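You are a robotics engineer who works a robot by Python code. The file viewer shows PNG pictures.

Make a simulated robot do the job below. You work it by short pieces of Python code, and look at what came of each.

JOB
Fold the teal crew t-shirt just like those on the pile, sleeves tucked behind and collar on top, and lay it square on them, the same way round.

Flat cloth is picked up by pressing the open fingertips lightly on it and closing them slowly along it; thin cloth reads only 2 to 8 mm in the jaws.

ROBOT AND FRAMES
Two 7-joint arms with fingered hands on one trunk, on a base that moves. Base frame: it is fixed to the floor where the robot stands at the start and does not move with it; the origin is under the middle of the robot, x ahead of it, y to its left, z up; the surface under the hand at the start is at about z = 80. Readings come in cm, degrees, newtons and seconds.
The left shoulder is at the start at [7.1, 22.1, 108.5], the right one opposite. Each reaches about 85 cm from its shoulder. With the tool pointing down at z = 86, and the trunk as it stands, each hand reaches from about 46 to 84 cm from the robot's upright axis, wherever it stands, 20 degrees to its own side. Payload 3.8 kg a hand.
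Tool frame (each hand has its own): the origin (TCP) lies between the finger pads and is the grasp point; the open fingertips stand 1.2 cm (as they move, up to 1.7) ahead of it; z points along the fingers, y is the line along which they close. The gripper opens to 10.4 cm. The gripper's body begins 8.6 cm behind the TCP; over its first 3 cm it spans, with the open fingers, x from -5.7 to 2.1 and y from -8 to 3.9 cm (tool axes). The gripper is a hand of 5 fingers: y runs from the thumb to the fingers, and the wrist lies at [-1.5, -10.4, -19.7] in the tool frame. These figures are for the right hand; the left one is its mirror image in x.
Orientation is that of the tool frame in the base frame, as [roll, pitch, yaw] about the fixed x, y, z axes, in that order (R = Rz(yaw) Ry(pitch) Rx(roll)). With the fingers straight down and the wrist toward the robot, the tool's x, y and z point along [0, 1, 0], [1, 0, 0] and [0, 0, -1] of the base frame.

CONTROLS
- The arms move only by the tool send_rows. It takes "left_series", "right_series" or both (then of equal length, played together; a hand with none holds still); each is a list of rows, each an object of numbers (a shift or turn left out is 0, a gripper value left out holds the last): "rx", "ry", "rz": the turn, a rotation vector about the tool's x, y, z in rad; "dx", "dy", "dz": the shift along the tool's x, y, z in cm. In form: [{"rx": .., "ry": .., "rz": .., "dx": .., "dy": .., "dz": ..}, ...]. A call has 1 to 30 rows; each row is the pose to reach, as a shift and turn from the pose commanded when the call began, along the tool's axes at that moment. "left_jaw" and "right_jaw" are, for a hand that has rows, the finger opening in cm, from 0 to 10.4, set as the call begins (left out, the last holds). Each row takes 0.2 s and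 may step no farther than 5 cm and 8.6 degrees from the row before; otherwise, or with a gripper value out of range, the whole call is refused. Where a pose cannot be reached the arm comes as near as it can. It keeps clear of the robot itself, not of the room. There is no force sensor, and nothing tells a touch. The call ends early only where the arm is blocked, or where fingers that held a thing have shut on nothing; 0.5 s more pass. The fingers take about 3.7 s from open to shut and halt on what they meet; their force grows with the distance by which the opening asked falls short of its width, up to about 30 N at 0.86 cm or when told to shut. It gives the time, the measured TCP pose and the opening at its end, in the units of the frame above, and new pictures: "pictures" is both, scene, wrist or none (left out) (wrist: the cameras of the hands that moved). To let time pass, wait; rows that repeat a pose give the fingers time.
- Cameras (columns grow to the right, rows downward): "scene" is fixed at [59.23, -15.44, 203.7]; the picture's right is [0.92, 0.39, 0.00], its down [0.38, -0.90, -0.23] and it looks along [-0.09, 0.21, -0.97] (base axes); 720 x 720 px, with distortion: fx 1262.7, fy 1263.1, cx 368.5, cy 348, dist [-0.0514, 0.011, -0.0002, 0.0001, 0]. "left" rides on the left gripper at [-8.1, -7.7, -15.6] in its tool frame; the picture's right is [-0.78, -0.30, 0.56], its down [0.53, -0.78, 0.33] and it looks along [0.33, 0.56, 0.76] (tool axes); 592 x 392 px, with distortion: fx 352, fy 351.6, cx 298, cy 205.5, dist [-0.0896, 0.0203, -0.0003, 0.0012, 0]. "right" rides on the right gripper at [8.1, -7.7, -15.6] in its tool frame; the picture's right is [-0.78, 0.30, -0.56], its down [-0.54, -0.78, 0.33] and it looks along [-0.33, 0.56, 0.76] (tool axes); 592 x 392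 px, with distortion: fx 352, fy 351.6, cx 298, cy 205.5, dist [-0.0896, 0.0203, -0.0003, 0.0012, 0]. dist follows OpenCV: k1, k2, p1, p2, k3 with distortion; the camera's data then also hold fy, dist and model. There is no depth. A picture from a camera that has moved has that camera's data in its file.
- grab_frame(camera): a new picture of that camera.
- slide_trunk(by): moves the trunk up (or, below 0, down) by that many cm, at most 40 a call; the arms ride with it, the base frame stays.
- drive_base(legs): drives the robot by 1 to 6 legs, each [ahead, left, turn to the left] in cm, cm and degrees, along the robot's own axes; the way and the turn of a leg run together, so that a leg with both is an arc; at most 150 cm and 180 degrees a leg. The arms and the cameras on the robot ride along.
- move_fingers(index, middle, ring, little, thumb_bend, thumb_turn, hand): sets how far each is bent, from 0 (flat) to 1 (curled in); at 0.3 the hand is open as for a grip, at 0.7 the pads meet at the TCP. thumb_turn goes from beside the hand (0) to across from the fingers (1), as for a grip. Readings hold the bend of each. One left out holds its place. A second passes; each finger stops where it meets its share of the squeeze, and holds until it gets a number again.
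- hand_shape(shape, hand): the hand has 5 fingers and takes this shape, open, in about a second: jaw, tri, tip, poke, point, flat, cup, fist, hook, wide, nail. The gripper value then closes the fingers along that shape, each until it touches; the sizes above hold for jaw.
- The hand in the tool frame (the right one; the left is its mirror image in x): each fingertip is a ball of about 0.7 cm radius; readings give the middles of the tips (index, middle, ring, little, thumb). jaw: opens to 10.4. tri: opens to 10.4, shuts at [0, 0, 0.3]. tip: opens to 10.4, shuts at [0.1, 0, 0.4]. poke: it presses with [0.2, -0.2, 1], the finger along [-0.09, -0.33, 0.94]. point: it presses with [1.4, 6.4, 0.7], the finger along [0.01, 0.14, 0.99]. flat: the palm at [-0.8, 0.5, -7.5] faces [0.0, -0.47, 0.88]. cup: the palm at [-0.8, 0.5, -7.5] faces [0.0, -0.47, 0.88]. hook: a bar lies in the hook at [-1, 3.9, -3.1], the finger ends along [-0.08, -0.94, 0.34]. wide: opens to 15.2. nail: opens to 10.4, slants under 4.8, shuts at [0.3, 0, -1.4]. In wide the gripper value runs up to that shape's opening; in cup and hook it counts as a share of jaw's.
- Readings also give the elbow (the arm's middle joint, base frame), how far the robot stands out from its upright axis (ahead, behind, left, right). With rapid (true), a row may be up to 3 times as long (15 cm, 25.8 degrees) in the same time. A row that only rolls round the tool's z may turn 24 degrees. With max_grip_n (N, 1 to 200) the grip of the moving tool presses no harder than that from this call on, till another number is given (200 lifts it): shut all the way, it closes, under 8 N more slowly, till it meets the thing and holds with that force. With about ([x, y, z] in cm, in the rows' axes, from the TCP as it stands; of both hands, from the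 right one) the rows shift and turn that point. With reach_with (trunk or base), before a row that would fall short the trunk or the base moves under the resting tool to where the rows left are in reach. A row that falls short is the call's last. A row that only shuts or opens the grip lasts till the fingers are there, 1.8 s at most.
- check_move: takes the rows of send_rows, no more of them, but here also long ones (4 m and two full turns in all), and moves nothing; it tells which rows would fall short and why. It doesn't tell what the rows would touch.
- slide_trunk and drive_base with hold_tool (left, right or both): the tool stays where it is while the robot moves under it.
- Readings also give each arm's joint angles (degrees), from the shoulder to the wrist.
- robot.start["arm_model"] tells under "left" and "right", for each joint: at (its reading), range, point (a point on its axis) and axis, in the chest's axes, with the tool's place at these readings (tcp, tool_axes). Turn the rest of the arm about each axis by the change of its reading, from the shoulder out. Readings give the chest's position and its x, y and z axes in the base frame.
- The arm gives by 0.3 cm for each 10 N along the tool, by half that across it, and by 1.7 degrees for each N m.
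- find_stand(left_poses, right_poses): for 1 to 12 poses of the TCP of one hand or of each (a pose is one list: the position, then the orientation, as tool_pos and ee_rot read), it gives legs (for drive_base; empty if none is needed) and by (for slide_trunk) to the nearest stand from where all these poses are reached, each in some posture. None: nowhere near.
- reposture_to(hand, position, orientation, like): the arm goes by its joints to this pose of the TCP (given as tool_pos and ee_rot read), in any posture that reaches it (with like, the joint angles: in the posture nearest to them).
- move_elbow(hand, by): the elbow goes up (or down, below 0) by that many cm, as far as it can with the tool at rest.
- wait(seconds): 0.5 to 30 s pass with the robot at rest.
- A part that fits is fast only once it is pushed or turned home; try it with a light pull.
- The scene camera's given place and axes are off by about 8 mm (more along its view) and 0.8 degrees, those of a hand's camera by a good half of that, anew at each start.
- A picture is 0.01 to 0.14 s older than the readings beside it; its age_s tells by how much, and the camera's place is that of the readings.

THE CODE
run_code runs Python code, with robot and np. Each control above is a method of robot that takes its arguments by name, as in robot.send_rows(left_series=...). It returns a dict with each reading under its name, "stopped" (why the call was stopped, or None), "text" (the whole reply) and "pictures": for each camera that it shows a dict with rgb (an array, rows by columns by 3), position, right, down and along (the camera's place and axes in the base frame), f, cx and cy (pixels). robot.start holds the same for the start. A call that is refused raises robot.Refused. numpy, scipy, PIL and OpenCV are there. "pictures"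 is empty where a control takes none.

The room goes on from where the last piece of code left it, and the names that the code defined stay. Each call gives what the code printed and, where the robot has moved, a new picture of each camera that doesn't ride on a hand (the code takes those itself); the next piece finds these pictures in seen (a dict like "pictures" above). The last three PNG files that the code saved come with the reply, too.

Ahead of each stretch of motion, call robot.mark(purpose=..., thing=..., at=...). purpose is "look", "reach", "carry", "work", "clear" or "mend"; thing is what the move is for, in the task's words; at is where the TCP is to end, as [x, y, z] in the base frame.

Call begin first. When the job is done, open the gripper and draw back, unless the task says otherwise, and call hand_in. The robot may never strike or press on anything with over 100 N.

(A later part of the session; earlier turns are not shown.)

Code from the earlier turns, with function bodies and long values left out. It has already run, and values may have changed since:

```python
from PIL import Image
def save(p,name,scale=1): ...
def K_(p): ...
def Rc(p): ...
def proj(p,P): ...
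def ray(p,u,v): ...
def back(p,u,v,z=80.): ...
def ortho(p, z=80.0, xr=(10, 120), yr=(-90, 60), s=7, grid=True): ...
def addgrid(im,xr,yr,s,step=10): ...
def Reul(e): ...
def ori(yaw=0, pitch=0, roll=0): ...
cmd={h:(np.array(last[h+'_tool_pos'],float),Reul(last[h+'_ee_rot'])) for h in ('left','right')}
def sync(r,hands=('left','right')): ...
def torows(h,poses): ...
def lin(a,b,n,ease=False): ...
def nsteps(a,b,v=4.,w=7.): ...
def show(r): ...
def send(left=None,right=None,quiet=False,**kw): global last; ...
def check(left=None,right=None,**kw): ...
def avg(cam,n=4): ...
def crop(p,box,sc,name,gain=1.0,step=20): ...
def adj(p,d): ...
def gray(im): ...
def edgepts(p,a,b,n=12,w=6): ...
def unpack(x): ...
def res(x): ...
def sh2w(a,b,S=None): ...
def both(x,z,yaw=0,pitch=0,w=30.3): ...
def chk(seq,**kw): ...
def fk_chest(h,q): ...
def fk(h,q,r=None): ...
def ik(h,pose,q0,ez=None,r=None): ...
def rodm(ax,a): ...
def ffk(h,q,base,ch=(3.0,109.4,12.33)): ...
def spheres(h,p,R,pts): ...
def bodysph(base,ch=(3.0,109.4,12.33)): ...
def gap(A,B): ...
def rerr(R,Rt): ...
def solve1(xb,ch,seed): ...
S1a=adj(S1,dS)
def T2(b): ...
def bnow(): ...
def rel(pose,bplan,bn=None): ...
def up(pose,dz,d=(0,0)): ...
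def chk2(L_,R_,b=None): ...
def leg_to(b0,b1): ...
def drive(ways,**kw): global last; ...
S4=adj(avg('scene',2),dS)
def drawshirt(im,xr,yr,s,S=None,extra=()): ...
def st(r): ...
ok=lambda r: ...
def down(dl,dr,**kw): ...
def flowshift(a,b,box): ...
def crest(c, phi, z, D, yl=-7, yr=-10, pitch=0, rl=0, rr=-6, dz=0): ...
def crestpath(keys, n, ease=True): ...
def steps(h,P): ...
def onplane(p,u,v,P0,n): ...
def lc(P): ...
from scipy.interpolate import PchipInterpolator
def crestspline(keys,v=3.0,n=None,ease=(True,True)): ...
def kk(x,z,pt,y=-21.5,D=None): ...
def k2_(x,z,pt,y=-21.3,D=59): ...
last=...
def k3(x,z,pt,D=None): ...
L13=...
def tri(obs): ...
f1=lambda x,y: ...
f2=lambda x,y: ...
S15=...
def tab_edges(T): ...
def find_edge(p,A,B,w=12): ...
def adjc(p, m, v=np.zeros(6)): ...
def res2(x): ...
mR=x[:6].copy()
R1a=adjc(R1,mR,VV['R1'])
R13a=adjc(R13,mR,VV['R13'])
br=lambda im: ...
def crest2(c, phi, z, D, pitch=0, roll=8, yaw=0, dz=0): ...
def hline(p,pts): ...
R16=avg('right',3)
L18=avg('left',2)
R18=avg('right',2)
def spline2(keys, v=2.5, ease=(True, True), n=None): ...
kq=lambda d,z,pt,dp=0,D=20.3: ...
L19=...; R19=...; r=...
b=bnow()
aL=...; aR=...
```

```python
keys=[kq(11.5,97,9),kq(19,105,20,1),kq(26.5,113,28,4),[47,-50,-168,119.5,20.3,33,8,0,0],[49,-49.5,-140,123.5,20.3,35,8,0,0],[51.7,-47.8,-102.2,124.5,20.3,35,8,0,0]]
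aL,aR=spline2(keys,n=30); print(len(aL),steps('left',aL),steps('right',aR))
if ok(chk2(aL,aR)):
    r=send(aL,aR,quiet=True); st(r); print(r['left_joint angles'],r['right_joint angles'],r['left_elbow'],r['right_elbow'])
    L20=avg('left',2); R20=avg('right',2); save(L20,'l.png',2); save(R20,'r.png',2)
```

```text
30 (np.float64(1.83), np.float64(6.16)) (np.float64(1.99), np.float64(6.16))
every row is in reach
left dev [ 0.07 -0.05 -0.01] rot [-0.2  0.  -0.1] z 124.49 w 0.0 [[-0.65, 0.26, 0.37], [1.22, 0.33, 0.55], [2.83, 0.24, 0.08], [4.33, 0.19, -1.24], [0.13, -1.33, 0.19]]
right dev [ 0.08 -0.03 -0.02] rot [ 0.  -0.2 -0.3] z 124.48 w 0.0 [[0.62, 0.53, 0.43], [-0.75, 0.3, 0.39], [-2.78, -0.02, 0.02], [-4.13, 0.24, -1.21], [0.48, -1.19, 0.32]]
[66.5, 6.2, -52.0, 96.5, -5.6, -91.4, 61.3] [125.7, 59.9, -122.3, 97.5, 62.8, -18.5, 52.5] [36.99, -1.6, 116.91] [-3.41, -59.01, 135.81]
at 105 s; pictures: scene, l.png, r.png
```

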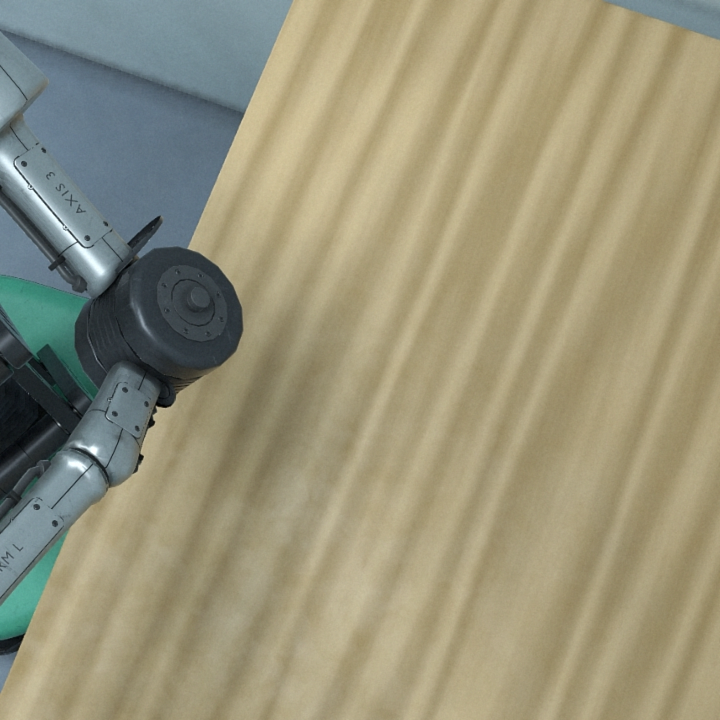

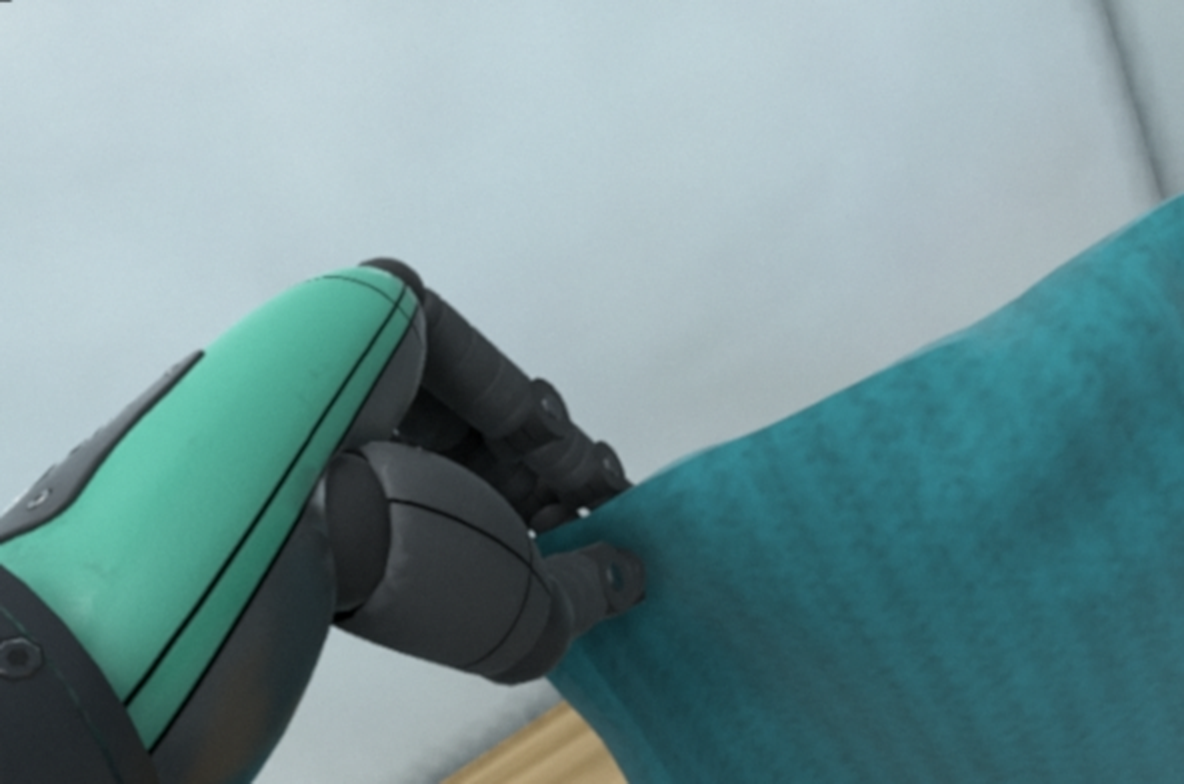

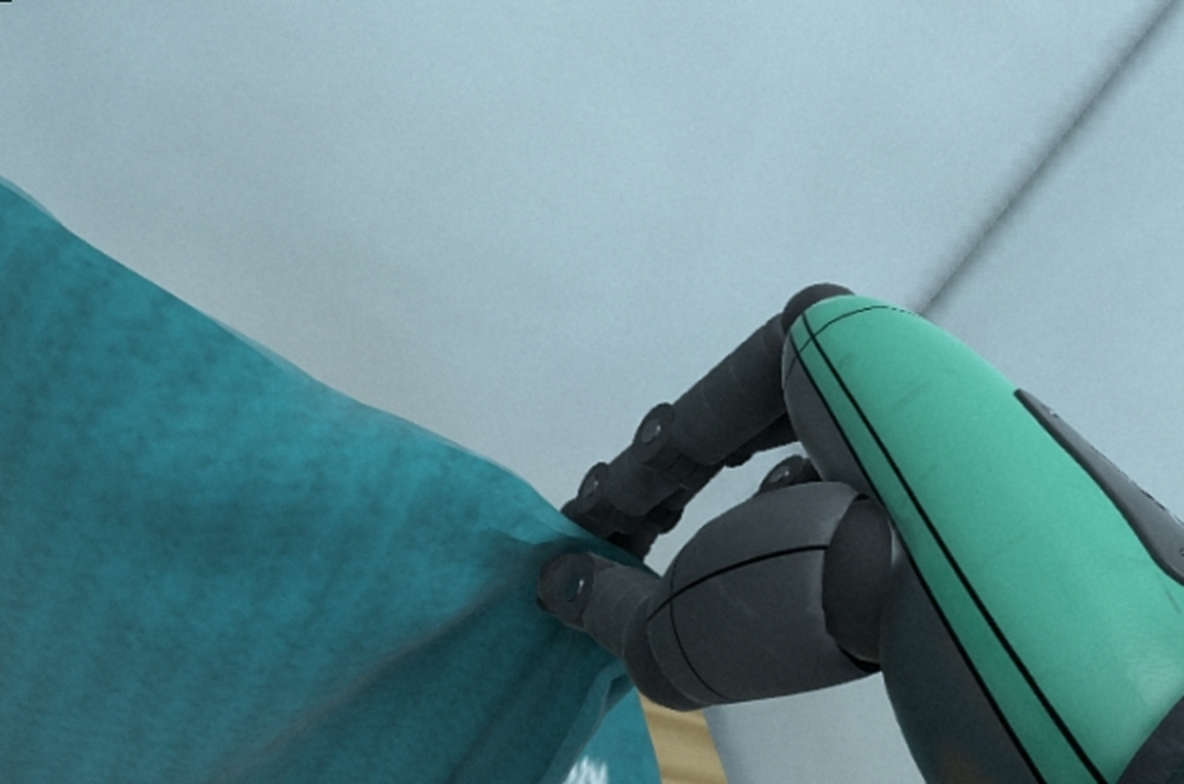

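```python
bp=(14,-56,-12); Mb=T2(np.array(bp,float))@np.linalg.inv(T2(bnow()))
q=np.array(last['right_joint angles'])
for ez in (135,128,122,116,110):
    q,e,el=ik('right',cmd['right'],q,ez); print(ez,q.round(0),round(e,2),(Mb[:3,:3]@el+Mb[:3,3]).round(0))
for x_,z_,pt in ((91,118,52),(80,106,45),(65,96,36),(56,88.3,30)):
    P=crest2((x_,-81.3),-89.3,z_,20.3,pt)
    for ez in (120,112,105):
        q,e,el=ik('right',rel(P[1],bp),np.array([40,40,-30,90,10,-50,50.]),ez); print(x_,ez,q.round(0),round(e,2),(Mb[:3,:3]@el+Mb[:3,3]).round(0))
```

```text
135 [ 122.   61. -118.   97.   65.  -20.   48.] 0.0 [  21. -105.  135.]
128 [ 90.  63. -78.  97.  64. -32.  35.] 0.0 [  22. -105.  128.]
122 [ 67.  56. -46.  97.  59. -43.  25.] 0.0 [  23. -104.  122.]
116 [ 53.  44. -23.  97.  52. -55.  15.] 0.0 [  26. -101.  116.]
110 [ 47.  16.   2.  97.  36. -72.  -5.] 0.0 [ 31. -90. 110.]
91 120 [ 71.  12. -22.  31.  91. -20. -60.] 0.0 [ 38. -88. 120.]
91 112 [ 67.   5.   2.  35.  66. -27. -59.] 0.4 [ 38. -86. 118.]
91 105 [ 66.   5.   2.  38.  64. -27. -56.] 0.72 [ 38. -86. 118.]
80 120 [ 70.  47. -83.  73. -45.  -9. 130.] 0.0 [  28. -101.  120.]
80 112 [ 47.  37. -42.  73.  53. -11.   5.] 0.0 [ 26. -98. 112.]
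80 105 [ 36.   6.   6.  73.  51. -36. -41.] 0.01 [ 29. -85. 105.]
65 120 [ 57.  67. -86. 100. -42. -18. 126.] 0.0 [  17. -105.  120.]
65 112 [ 20.  57. -37. 100.  10. -12.  54.] 0.0 [  14. -102.  112.]
65 105 [  7.  39. -13. 100.  48. -22.  -2.] 0.0 [ 12. -96. 105.]
56 120 [ 48.  73. -89. 105. -56. -22. 137.] 0.0 [  13. -106.  120.]
56 112 [ -2.  60. -28. 105. -11.  -9.  73.] 0.0 [   8. -102.  112.]
56 105 [-12.  40.  -6. 105.  53. -18. -10.] 0.0 [  5. -95. 105.]
at 105 s; pictures: none, as the robot has not moved
```

```python
ims=[]
for p in (L13,R13a,S15,S1a):
    ims.append(addgrid(np.clip(ortho(p,79,(0,35),(-50,20),8,False)*1.6,0,255).astype(np.uint8),(0,35),(-50,20),8,5))
Image.fromarray(np.vstack([np.hstack(ims[:2]),np.hstack(ims[2:])])).save('a.png')
for bp in ((12,-56,-12),(13,-55,-13),(12,-57,-13),(11,-57,-13)):
  for xs,pt in ((91,52),(90,55)):
    print('==',bp,xs)
    seq=[crest2((x_,-81.3),-89.3,z_,20.3,p_) for x_,z_,p_ in ((xs,121,pt),(xs,115,pt),(80,106,40),(65,96,30),(56,88.3,26))]
    chk2([q[0] for q in seq],[q[1] for q in seq],bp)
```

```text
== (12, -56, -12) 91
right hand would fall short: row 1, 2 (row 1: the arm is stretched; short by 0.7 cm and 1.0 degrees; another posture of the arm reaches the last pose; with reach_with the robot looks for a place from which the rows are in reach)
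== (12, -56, -12) 90
right hand would fall short: row 2 (row 2: the arm is stretched; short by 1.2 cm and 0.0 degrees; another posture of the arm reaches the last pose; with reach_with the robot looks for a place from which the rows are in reach)
== (13, -55, -13) 91
right hand would fall short: row 1, 2 (row 1: the arm is stretched; short by 0.4 cm and 0.0 degrees; another posture of the arm reaches the last pose; with reach_with the robot looks for a place from which the rows are in reach)
== (13, -55, -13) 90
every row is in reach
== (12, -57, -13) 91
right hand would fall short: row 1, 2 (row 1: the arm is stretched; short by 0.8 cm and 1.0 degrees; another posture of the arm reaches the last pose; with reach_with the robot looks for a place from which the rows are in reach)
== (12, -57, -13) 90
right hand would fall short: row 2 (row 2: the arm is stretched; short by 2.2 cm and 0.0 degrees; another posture of the arm reaches the last pose; with reach_with the robot looks for a place from which the rows are in reach)
== (11, -57, -13) 91
right hand would fall short: row 1, 2 (row 1: the arm is stretched; short by 1.9 cm and 1.0 degrees; another posture of the arm reaches the last pose; with reach_with the robot looks for a place from which the rows are in reach)
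== (11, -57, -13) 90
right hand would fall short: row 1, 2 (row 1: the arm is stretched; short by 0.7 cm and 1.0 degrees; another posture of the arm reaches the last pose; with reach_with the robot looks for a place from which the rows are in reach)
at 105 s; pictures: scene, a.png
```

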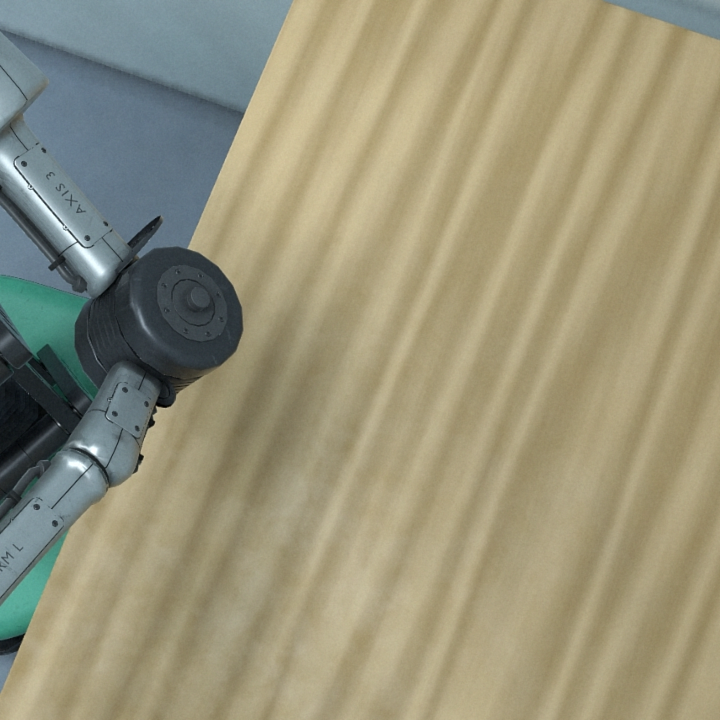

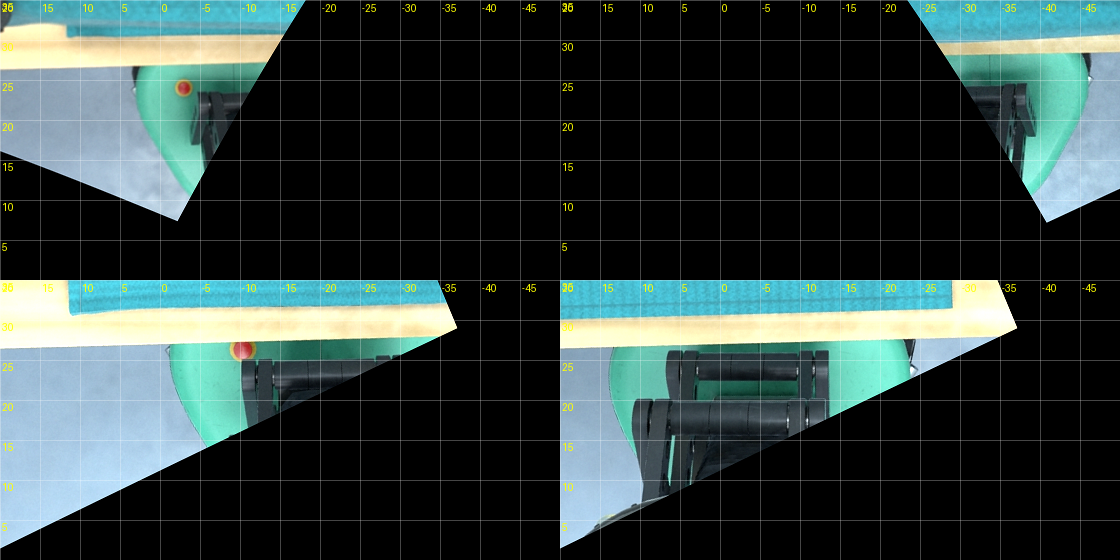

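```python
robot.mark(purpose='carry',thing='the folded teal crew t-shirt, onto the pile',at=[56,-91.4,88.3])
keep=dict(cmd)
r=robot.move_elbow(hand='right',by=-19); last=r; show(r); st(r)
if not r['stopped']:
    r=drive([(13.5,-55.5,-11.5)]); st(r)
    L21=avg('left',2); R21=avg('right',2); save(L21,'l.png',2); save(R21,'r.png',2)
```

```text
stopped None
time_s 107.1
left_tool_pos [53.91, -37.91, 124.45]
left_ee_rot [144.8, 6.7, 73.0]
left_gripper_width 0.0
left_joint angles [66.4, 6.3, -52.1, 96.6, -5.6, -91.3, 61.3]
left_elbow [36.99, -1.6, 116.91]
right_tool_pos [49.61, -57.74, 124.44]
right_ee_rot [144.6, -6.6, 82.4]
right_gripper_width 0.0
right_joint angles [54.2, 46.2, -26.8, 97.4, 53.3, -52.3, 16.8]
right_elbow [1.4, -56.99, 116.99]
robot x, y, heading [0.84, -10.21, -24.9]
trunk travel left (down, up) [-34.9, 10.7]
chest position [-0.95, -9.22, 127.95]
left dev [ 0.07 -0.03 -0.05] rot [-0.1  0.1 -0.2] z 124.45 w 0.0 [[-0.65, 0.26, 0.37], [1.22, 0.33, 0.55], [2.83, 0.24, 0.08], [4.33, 0.19, -1.24], [0.13, -1.33, 0.19]]
right dev [ 0.05 -0.02 -0.06] rot [ 0.  -0.1 -0. ] z 124.44 w 0.0 [[0.62, 0.53, 0.43], [-0.75, 0.3, 0.39], [-2.78, -0.02, 0.02], [-4.13, 0.24, -1.21], [0.48, -1.19, 0.32]]
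legs [[26.2, -39.2, 13.4]]
stopped stopped in leg 1: the robot was blocked (the scanner: something stands in the base's way); the commanded pose is now the measured one
time_s 113.7
left_tool_pos [64.37, -58.4, 124.47]
left_ee_rot [144.7, 6.7, 81.7]
left_gripper_width 0.0
left_joint angles [66.5, 6.0, -52.2, 96.3, -5.9, -91.6, 61.5]
left_elbow [42.4, -25.01, 116.99]
right_tool_pos [62.94, -78.67, 124.45]
right_ee_rot [144.6, -6.5, 90.6]
right_gripper_width 0.0
right_joint angles [54.2, 46.3, -26.9, 97.4, 53.3, -52.1, 16.9]
right_elbow [15.09, -84.78, 117.09]
robot x, y, heading [8.05, -39.0, -16.8]
trunk travel left (down, up) [-35.0, 10.6]
chest position [5.97, -37.88, 127.96]
time_s: 113.7
left_tool_pos: [64.37, -58.4, 124.47]
left_ee_rot: [144.7, 6.7, 81.7]
left_gripper_width: 0.0
left_shape: jaw
left_bend: [0.7, 0.7, 0.71, 0.72, 0.65, 1.0]
left_fingertips: [[-0.65, 0.26, 0.37], [1.22, 0.33, 0.55], [2.79, 0.28, 0.15], [4.33, 0.19, -1.24], [0.17, -1.4, 0.27]]
left_joint angles: [66.5, 6.0, -52.2, 96.3, -5.9, -91.6, 61.5]
left_elbow: [42.4, -25.01, 116.99]
right_tool_pos: [62.94, -78.67, 124.45]
right_ee_rot: [144.6, -6.5, 90.6]
right_gripper_width: 0.0
right_shape: jaw
right_bend: [0.68, 0.71, 0.72, 0.72, 0.67, 0.99]
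right_fingertips: [[0.62, 0.53, 0.43], [-0.75, 0.3, 0.39], [-2.78, -0.02, 0.02], [-4.13, 0.24, -1.21], [0.51, -1.14, 0.24]]
right_joint angles: [54.2, 46.3, -26.9, 97.4, 53.3, -52.1, 16.9]
right_elbow: [15.09, -84.78, 117.09]
trunk travel left (down, up): [-35.0, 10.6]
robot x, y, heading: [8.05, -39.0, -16.8]
stands out: [67.0, 34.0, 36.0, 50.0]
chest position: [5.97, -37.88, 127.96]
chest axes: [[0.9571, -0.288, -0.0317], [0.2881, 0.9576, 0.0001], [0.0303, -0.0092, 0.9995]]
stopped in leg 1: the robot was blocked (the scanner: something stands in the base's way); the commanded pose is now the measured one
left dev [0. 0. 0.] rot [0. 0. 0.] z 124.47 w 0.0 [[-0.65, 0.26, 0.37], [1.22, 0.33, 0.55], [2.79, 0.28, 0.15], [4.33, 0.19, -1.24], [0.17, -1.4, 0.27]]
right dev [0. 0. 0.] rot [0. 0. 0.] z 124.45 w 0.0 [[0.62, 0.53, 0.43], [-0.75, 0.3, 0.39], [-2.78, -0.02, 0.02], [-4.13, 0.24, -1.21], [0.51, -1.14, 0.24]]
at 115 s; pictures: scene, l.png, r.png
```

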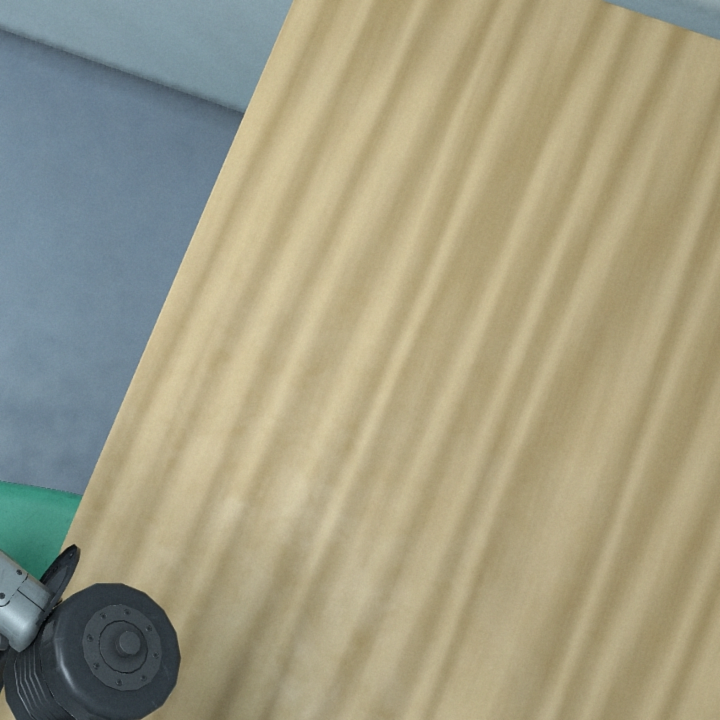

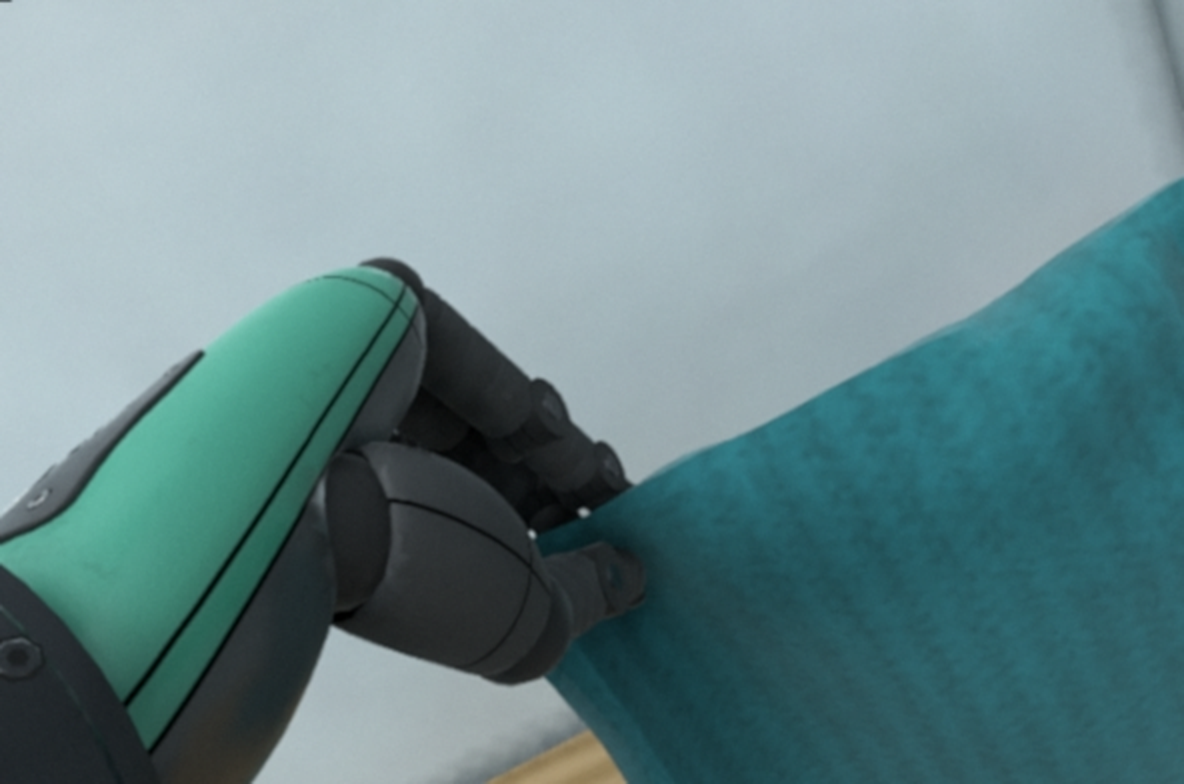

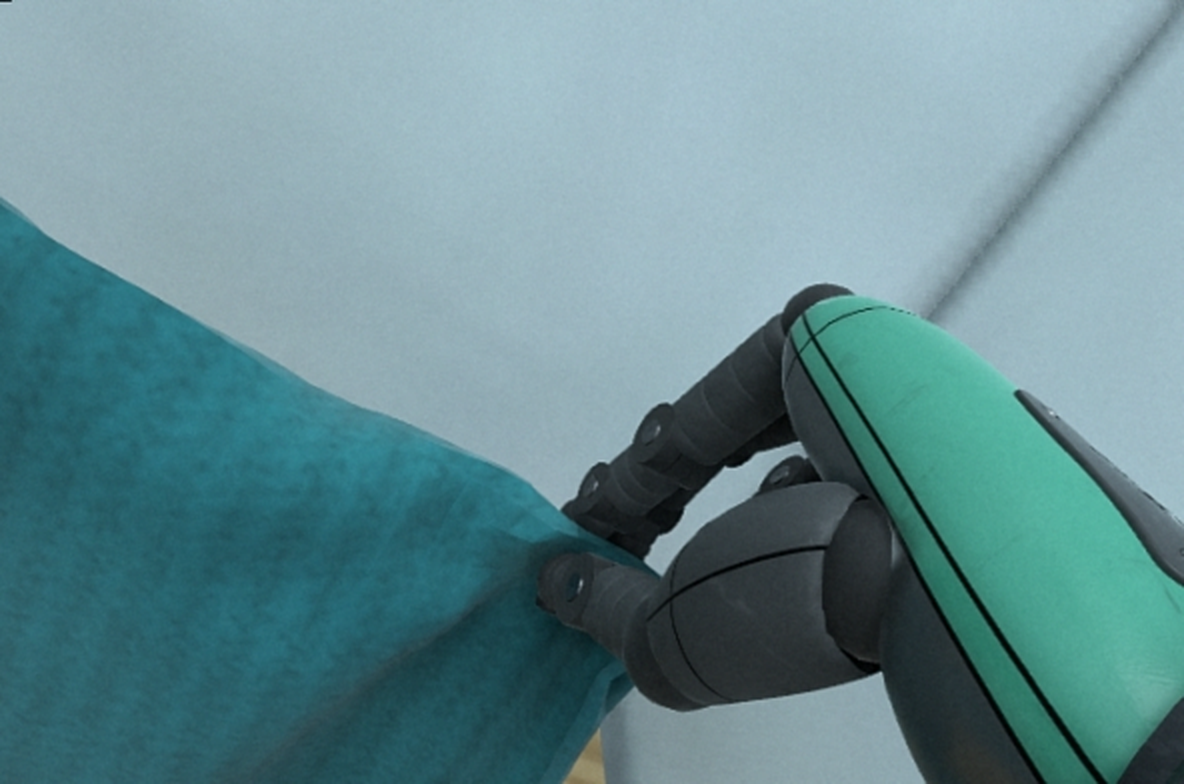

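```python
def ortho_rb(p,b,z,xr,yr,s):
    q=dict(p); M=np.linalg.inv(T2(np.array(b,float))); q['position']=M[:3,:3]@p['position']+M[:3,3]
    for k in('right','down','along'): q[k]=M[:3,:3]@p[k]
    return addgrid(np.clip(ortho(q,z,xr,yr,s,False)*1.5,0,255).astype(np.uint8),xr,yr,s,10)
ims=[ortho_rb(adjc(R16,mR),(0.83,-10.2,-24.9),14,(-20,50),(-50,50),6),ortho_rb(L13,(4.62,-21.67,1.5),14,(-20,50),(-50,50),6),ortho_rb(R13a,(4.62,-21.67,1.5),14,(-20,50),(-50,50),6),ortho_rb(S4,(6.15,-42.14,69),14,(-20,50),(-50,50),6)]
Image.fromarray(np.vstack([np.hstack(ims[:2]),np.hstack(ims[2:])])).save('a.png')
```

```text
at 115 s; pictures: a.png
```

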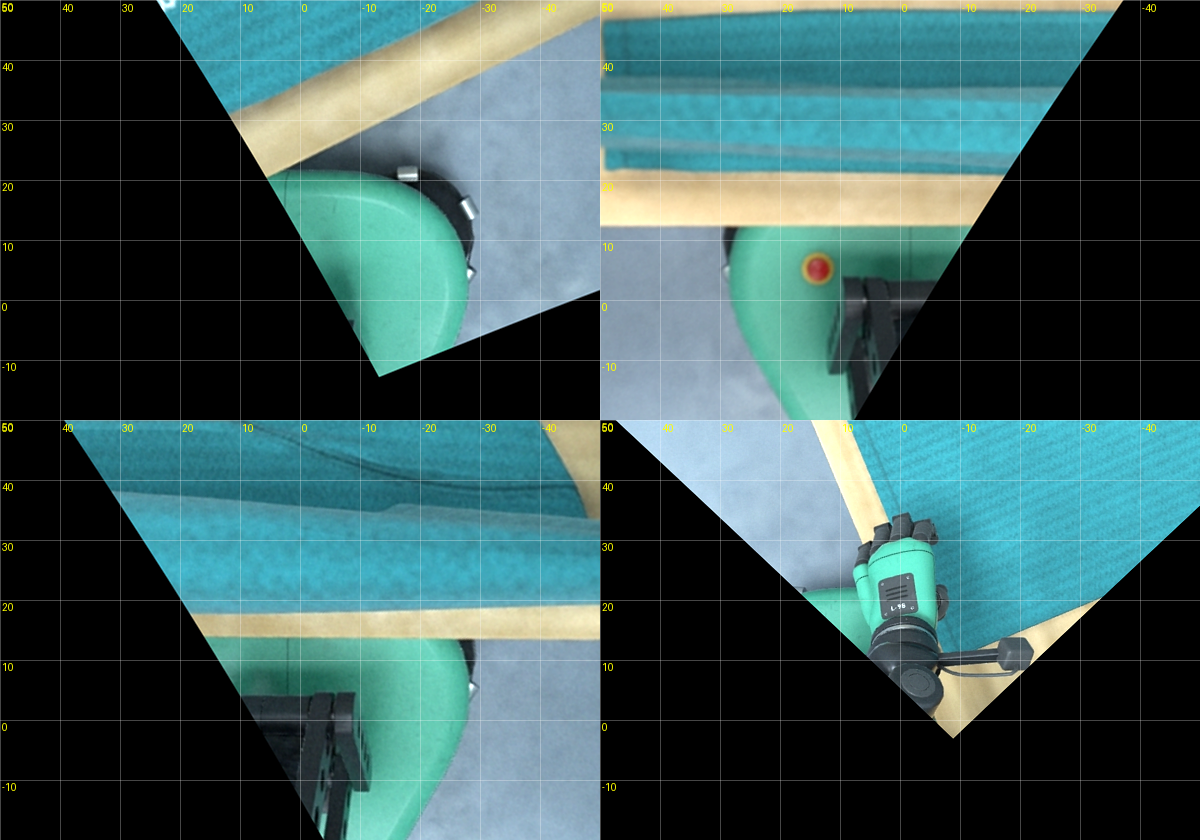

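```python
def edge_x(y): return 27.5-0.022*y+0.2
def slack(b,k=13):
    h=np.radians(b[2]); return min(edge_x(b[1]+k*np.sin(h)+s_*13*np.cos(h))-(b[0]+k*np.cos(h)-s_*13*np.sin(h)) for s_ in(1,-1))
print('now',slack(bnow()))
def feas(bp,xs,z_=117,pt=54,toe=(0,0)):
    P=crest((xs,-81.3),-89.3,z_,20.3,toe[0],toe[1],pt,-8,8)
    out=[]
    for h,p in zip(('left','right'),P):
        pp=rel(p,bp); w=pp[0]+pp[1].apply([1.5 if h=='left' else -1.5,-10.4,-19.7]); sh=fk(h,last[h+'_joint angles'])[2][1]
        out.append(round(np.linalg.norm(w-sh),1))
    return out
print('ref',feas((13,-55,-13),90,115,55),feas((12,-56,-12),90,115,55),feas((12,-56,-12),91,121,52))
for hd in (0,-3,-6,-9):
    for yb in (-57,-60,-63):
        xb=8
        while slack((xb+.1,yb,hd))>slack(bnow())+0.7: xb+=.1
        print(hd,yb,round(xb,1),feas((xb,yb,hd),89),'right shoulder y',round(yb-22.1*np.cos(np.radians(hd))+1.9*np.sin(np.radians(hd))-.38,1))
```

```text
now 4.114302889436939
ref [np.float64(59.9), np.float64(62.6)] [np.float64(60.6), np.float64(62.9)] [np.float64(60.7), np.float64(63.3)]
0 -57 10.8 [np.float64(64.2), np.float64(58.2)] right shoulder y -79.5
0 -60 10.9 [np.float64(62.7), np.float64(57.3)] right shoulder y -82.5
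0 -63 10.9 [np.float64(61.3), np.float64(56.6)] right shoulder y -85.5
-3 -57 10.2 [np.float64(63.7), np.float64(59.8)] right shoulder y -79.5
-3 -60 10.2 [np.float64(62.2), np.float64(59.0)] right shoulder y -82.5
-3 -63 10.3 [np.float64(60.7), np.float64(58.3)] right shoulder y -85.5
-6 -57 9.5 [np.float64(63.2), np.float64(61.5)] right shoulder y -79.6
-6 -60 9.6 [np.float64(61.6), np.float64(60.7)] right shoulder y -82.6
-6 -63 9.7 [np.float64(60.1), np.float64(59.9)] right shoulder y -85.6
-9 -57 9.0 [np.float64(62.5), np.float64(63.1)] right shoulder y -79.5
-9 -60 9.0 [np.float64(61.0), np.float64(62.4)] right shoulder y -82.5
-9 -63 9.1 [np.float64(59.5), np.float64(61.6)] right shoulder y -85.5
at 115 s; pictures: none, as the robot has not moved
```

```python
r=drive([(9.3,-59.3,-5.5)]); st(r); print(slack(bnow()))
print([ (xs,feas(bnow(),xs,toe=(-5,0))) for xs in (88,89,90)])
```

```text
legs [[5.2, -19.7, 11.3]]
stopped None
time_s 117.7
left_tool_pos [68.53, -67.05, 124.49]
left_ee_rot [144.7, 6.7, 93.2]
left_gripper_width 0.0
left_joint angles [66.5, 6.0, -52.2, 96.3, -5.9, -91.6, 61.5]
left_elbow [40.41, -38.7, 117.0]
right_tool_pos [71.19, -87.2, 124.48]
right_ee_rot [144.5, -6.6, 102.2]
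right_gripper_width 0.0
right_joint angles [54.2, 46.3, -26.9, 97.4, 53.4, -52.1, 16.9]
right_elbow [25.6, -102.81, 117.01]
robot x, y, heading [9.41, -58.85, -5.0]
trunk travel left (down, up) [-35.0, 10.6]
chest position [7.21, -58.6, 127.94]
left dev [0. 0. 0.] rot [0. 0. 0.] z 124.49 w 0.0 [[-0.65, 0.26, 0.37], [1.22, 0.33, 0.55], [2.79, 0.28, 0.15], [4.33, 0.19, -1.24], [0.17, -1.4, 0.27]]
right dev [0. 0. 0.] rot [0. 0. 0.] z 124.48 w 0.0 [[0.62, 0.53, 0.43], [-0.71, 0.37, 0.27], [-2.78, -0.02, 0.02], [-4.13, 0.24, -1.21], [0.51, -1.14, 0.24]]
5.241159127859341
[(88, [np.float64(61.2), np.float64(59.7)]), (89, [np.float64(62.1), np.float64(60.7)]), (90, [np.float64(62.9), np.float64(61.7)])]
at 118 s; pictures: scene
```

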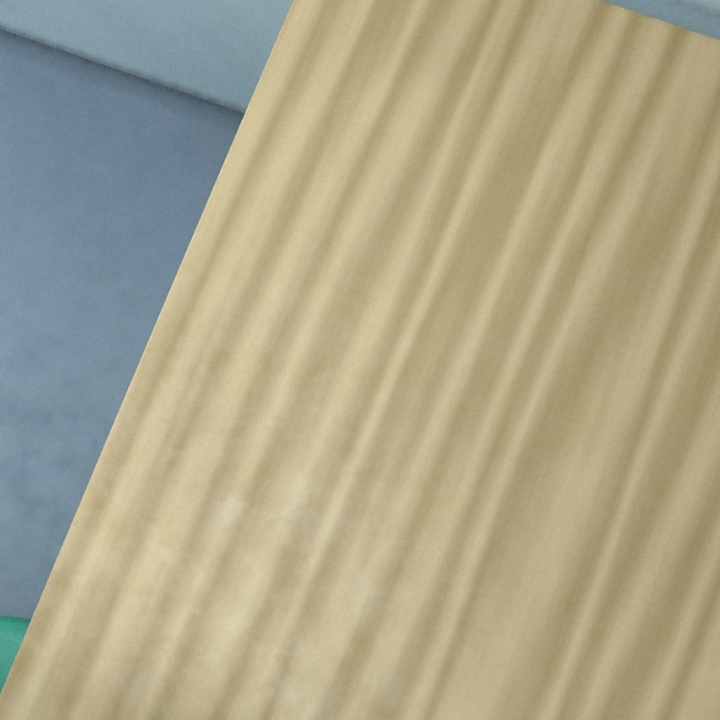

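```python
R16a=adjc(R16,mR); R19a=adjc(R19,mR); R18a=adjc(R18,mR)
print('near-left top',tri([(R1a,195,242),(R16a,371.5,23.5),(R19a,205,26)]))
print('near-left bottom',tri([(R1a,179,243),(R16a,350,30),(R19a,187,49)]))
for z_ in (85,85.7): print(z_,[back(R16a,u/2,v/2,z_).round(1).tolist() for u,v in((745,48),(820,88),(900,122),(980,148),(1045,162),(1052,100),(1049,10))])
print('collar tips in R19',[back(R19a,u/2,v/2,80.9).round(1) for u,v in((303,208),(526,341))],'shoulders',[back(R19a,u/2,v/2,81.2).round(1) for u,v in((170,161),(595,415))])
print('collar tips in L19',[back(L19,u/2,v/2,80.9).round(1) for u,v in((677,346),(903,214))],'shoulders',[back(L19,u/2,v/2,81.2).round(1) for u,v in((597,420),(1030,180))])
print('collar tips in R16',[back(R16a,u/2,v/2,80.9).round(1) for u,v in((550,53),(521,320))],back(R16a,455/2,417/2,81.2).round(1))
print('hem after closing',[back(S15,u,v,81).round(1) for u,v in((212,296),(480,398))],'at z97',[back(S15,u,v,81).round(1) for u,v in((137,472),(408,582))])
```

```text
near-left top (array([ 54.57, -68.17,  85.99]), [[1.1, 1.3], [0.6, -2.2], [-0.6, 1.0]])
near-left bottom (array([ 55.68, -67.65,  81.78]), [[2.0, 0.7], [-1.3, -1.9], [-0.1, 0.5]])
85 [[55.0, -68.9, 85.0], [54.3, -74.4, 85.0], [54.1, -81.0, 85.0], [54.5, -88.6, 85.0], [55.4, -95.7, 85.0], [60.5, -96.4, 85.0], [67.7, -96.0, 85.0]]
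85.7 [[54.5, -68.4, 85.7], [53.8, -73.8, 85.7], [53.6, -80.3, 85.7], [54.0, -87.7, 85.7], [54.9, -94.6, 85.7], [59.9, -95.3, 85.7], [66.9, -94.9, 85.7]]
collar tips in R19 [array([ 53.8, -55.4,  80.9]), array([ 38.3, -55.4,  80.9])] shoulders [array([ 60.8, -52.9,  81.2]), array([ 32.5, -52.6,  81.2])]
collar tips in L19 [array([ 54.3, -54.1,  80.9]), array([ 39. , -54.4,  80.9])] shoulders [array([ 60.6, -51.6,  81.2]), array([ 32.8, -51.6,  81.2])]
collar tips in R16 [array([ 53.5, -58.7,  80.9]), array([ 38.1, -58.6,  80.9])] [ 32.6 -55.6  81.2]
hem after closing [array([31.6,  8.8, 81. ]), array([60.5,  9.2, 81. ])] at z97 [array([ 31.9, -10.3,  81. ]), array([ 60.5, -10.2,  81. ])]
at 118 s; pictures: none, as the robot has not moved
```

```python
c0=(cmd['left'][0]+cmd['right'][0])/2; dv_=cmd['right'][0]-cmd['left'][0]; ph0=np.degrees(np.arctan2(dv_[1],dv_[0])); print(c0,ph0,np.linalg.norm(dv_))
PHP=-88.8
def kp(x,z,pt,toe=0): return [x,-81.0-0.021*(88-x),PHP,z,20.3,pt,8,toe,0]
for xs in (89.4,89.0,88.5):
    keys=[[c0[0],c0[1],ph0,c0[2],20.3,35,8,0,0],[80,-80.2,-87,124,20.3,45,8,1.5,0],kp(xs-1.6,122,53,3),kp(xs,118.8,54,3),kp(xs-1.7,116.2,52,3),kp(83.5,113.8,48,2),kp(78.2,111,42,1),kp(73.3,106,36)]
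    aL,aR=spline2(keys,2.0); print(xs,len(aL),steps('left',aL),steps('right',aR))
    if ok(chk2(aL,aR)): break
else: aL=None
keys2=[kp(73.3,106,36),kp(67.7,100,32),kp(62.3,94,29),kp(58.6,90.2,28),kp(56.1,88.4,28)]
bL,bR=spline2(keys2,5)
if aL is not None and len(aL)+len(bL)<=30: chk2(aL+bL,aR+bR)
```

```text
[ 69.86  -77.125 124.485] -82.4798707221337 20.324817342352677
89.4 24 (np.float64(2.21), np.float64(2.43)) (np.float64(2.21), np.float64(2.27))
every row is in reach
every row is in reach
at 120 s; pictures: scene
```

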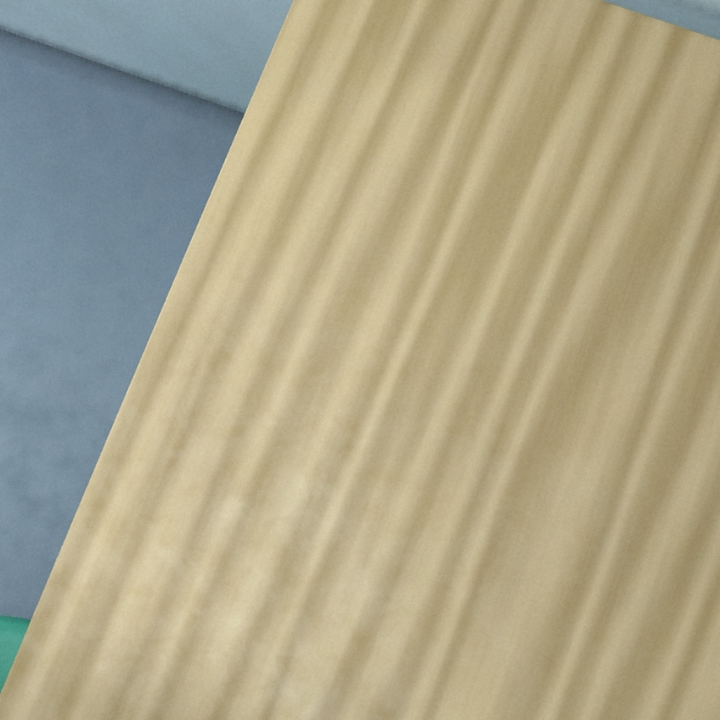

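```python
r=send(aL,aR,quiet=True); st(r); print(r['left_joint angles'],r['right_joint angles'],r['left_elbow'],r['right_elbow'])
L22=avg('left',2); R22=avg('right',2); save(L22,'l.png',2); save(R22,'r.png',2)
```

```text
left dev [-0.01  0.03 -0.06] rot [0.1 0.2 0.1] z 105.94 w 0.0 [[-0.65, 0.26, 0.37], [1.2, 0.34, 0.61], [2.79, 0.28, 0.15], [4.33, 0.19, -1.24], [0.17, -1.4, 0.27]]
right dev [-0.02  0.09  0.06] rot [ 0.1  0.1 -0. ] z 106.06 w 0.0 [[0.62, 0.53, 0.43], [-0.71, 0.37, 0.27], [-2.78, -0.02, 0.02], [-4.13, 0.24, -1.21], [0.51, -1.14, 0.24]]
[71.8, 10.7, -85.0, 78.7, -2.4, -67.7, 92.7] [33.0, 40.6, -23.0, 88.3, 40.9, -30.8, 13.5] [40.79, -36.9, 118.12] [21.61, -100.31, 109.59]
at 126 s; pictures: scene, l.png, r.png
```

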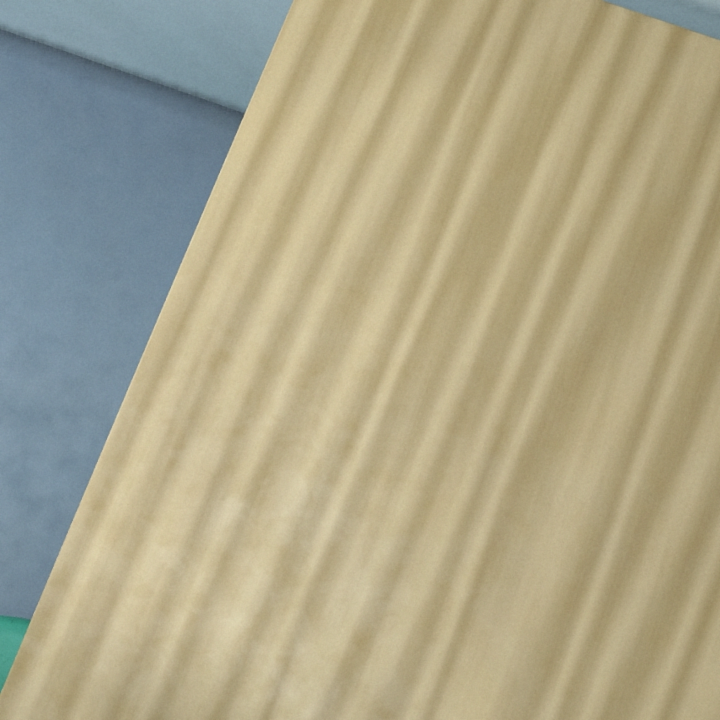

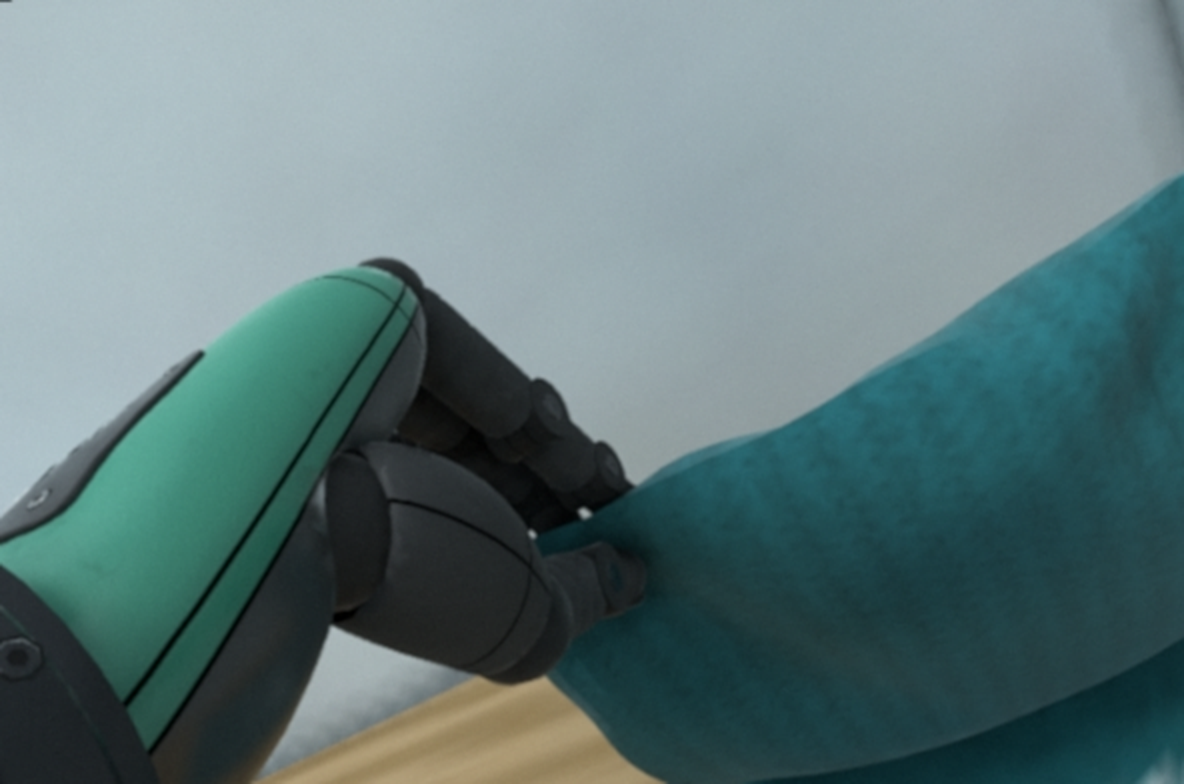

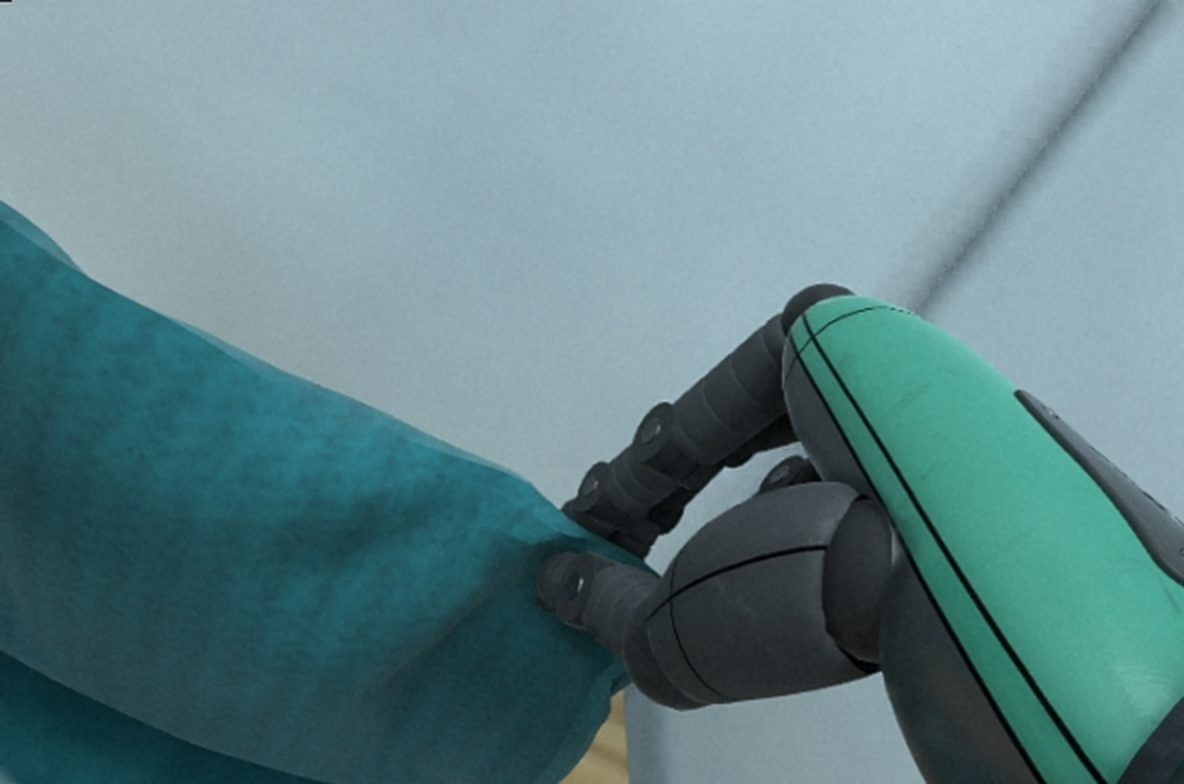

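```python
bL,bR=spline2([kp(73.3,106,36),kp(67.7,100,32),kp(62.3,94,29),kp(58.8,90.3,28),kp(56.6,88.6,28)],1.9)
print(len(bL),steps('left',bL),steps('right',bR))
if ok(chk2(bL,bR)):
    r=send(bL,bR,quiet=True); st(r); print(r['left_joint angles'],r['right_joint angles'],r['left_elbow'],r['right_elbow'])
    L23=avg('left',3); R23=avg('right',3); save(L23,'l.png',2); save(R23,'r.png',2)
```

```text
14 (np.float64(1.97), np.float64(0.97)) (np.float64(1.97), np.float64(0.97))
every row is in reach
left dev [-0.02  0.04  0.06] rot [-0.  -0.2 -0. ] z 88.66 w 0.0 [[-0.64, 0.34, 0.43], [1.21, 0.34, 0.5], [2.66, 0.11, 0.11], [4.33, 0.19, -1.24], [0.12, -1.45, 0.31]]
right dev [-0.03  0.07  0.06] rot [-0.2  0.1  0.1] z 88.66 w 0.0 [[0.62, 0.53, 0.43], [-0.71, 0.37, 0.27], [-2.78, -0.02, 0.02], [-4.13, 0.24, -1.21], [0.51, -1.14, 0.24]]
[53.6, 11.8, -96.8, 90.8, -15.4, -80.4, 106.9] [-8.0, 45.8, -10.5, 104.4, 29.8, -18.5, 20.8] [36.11, -35.9, 109.49] [6.6, -101.41, 106.91]
at 132 s; pictures: scene, l.png, r.png
```

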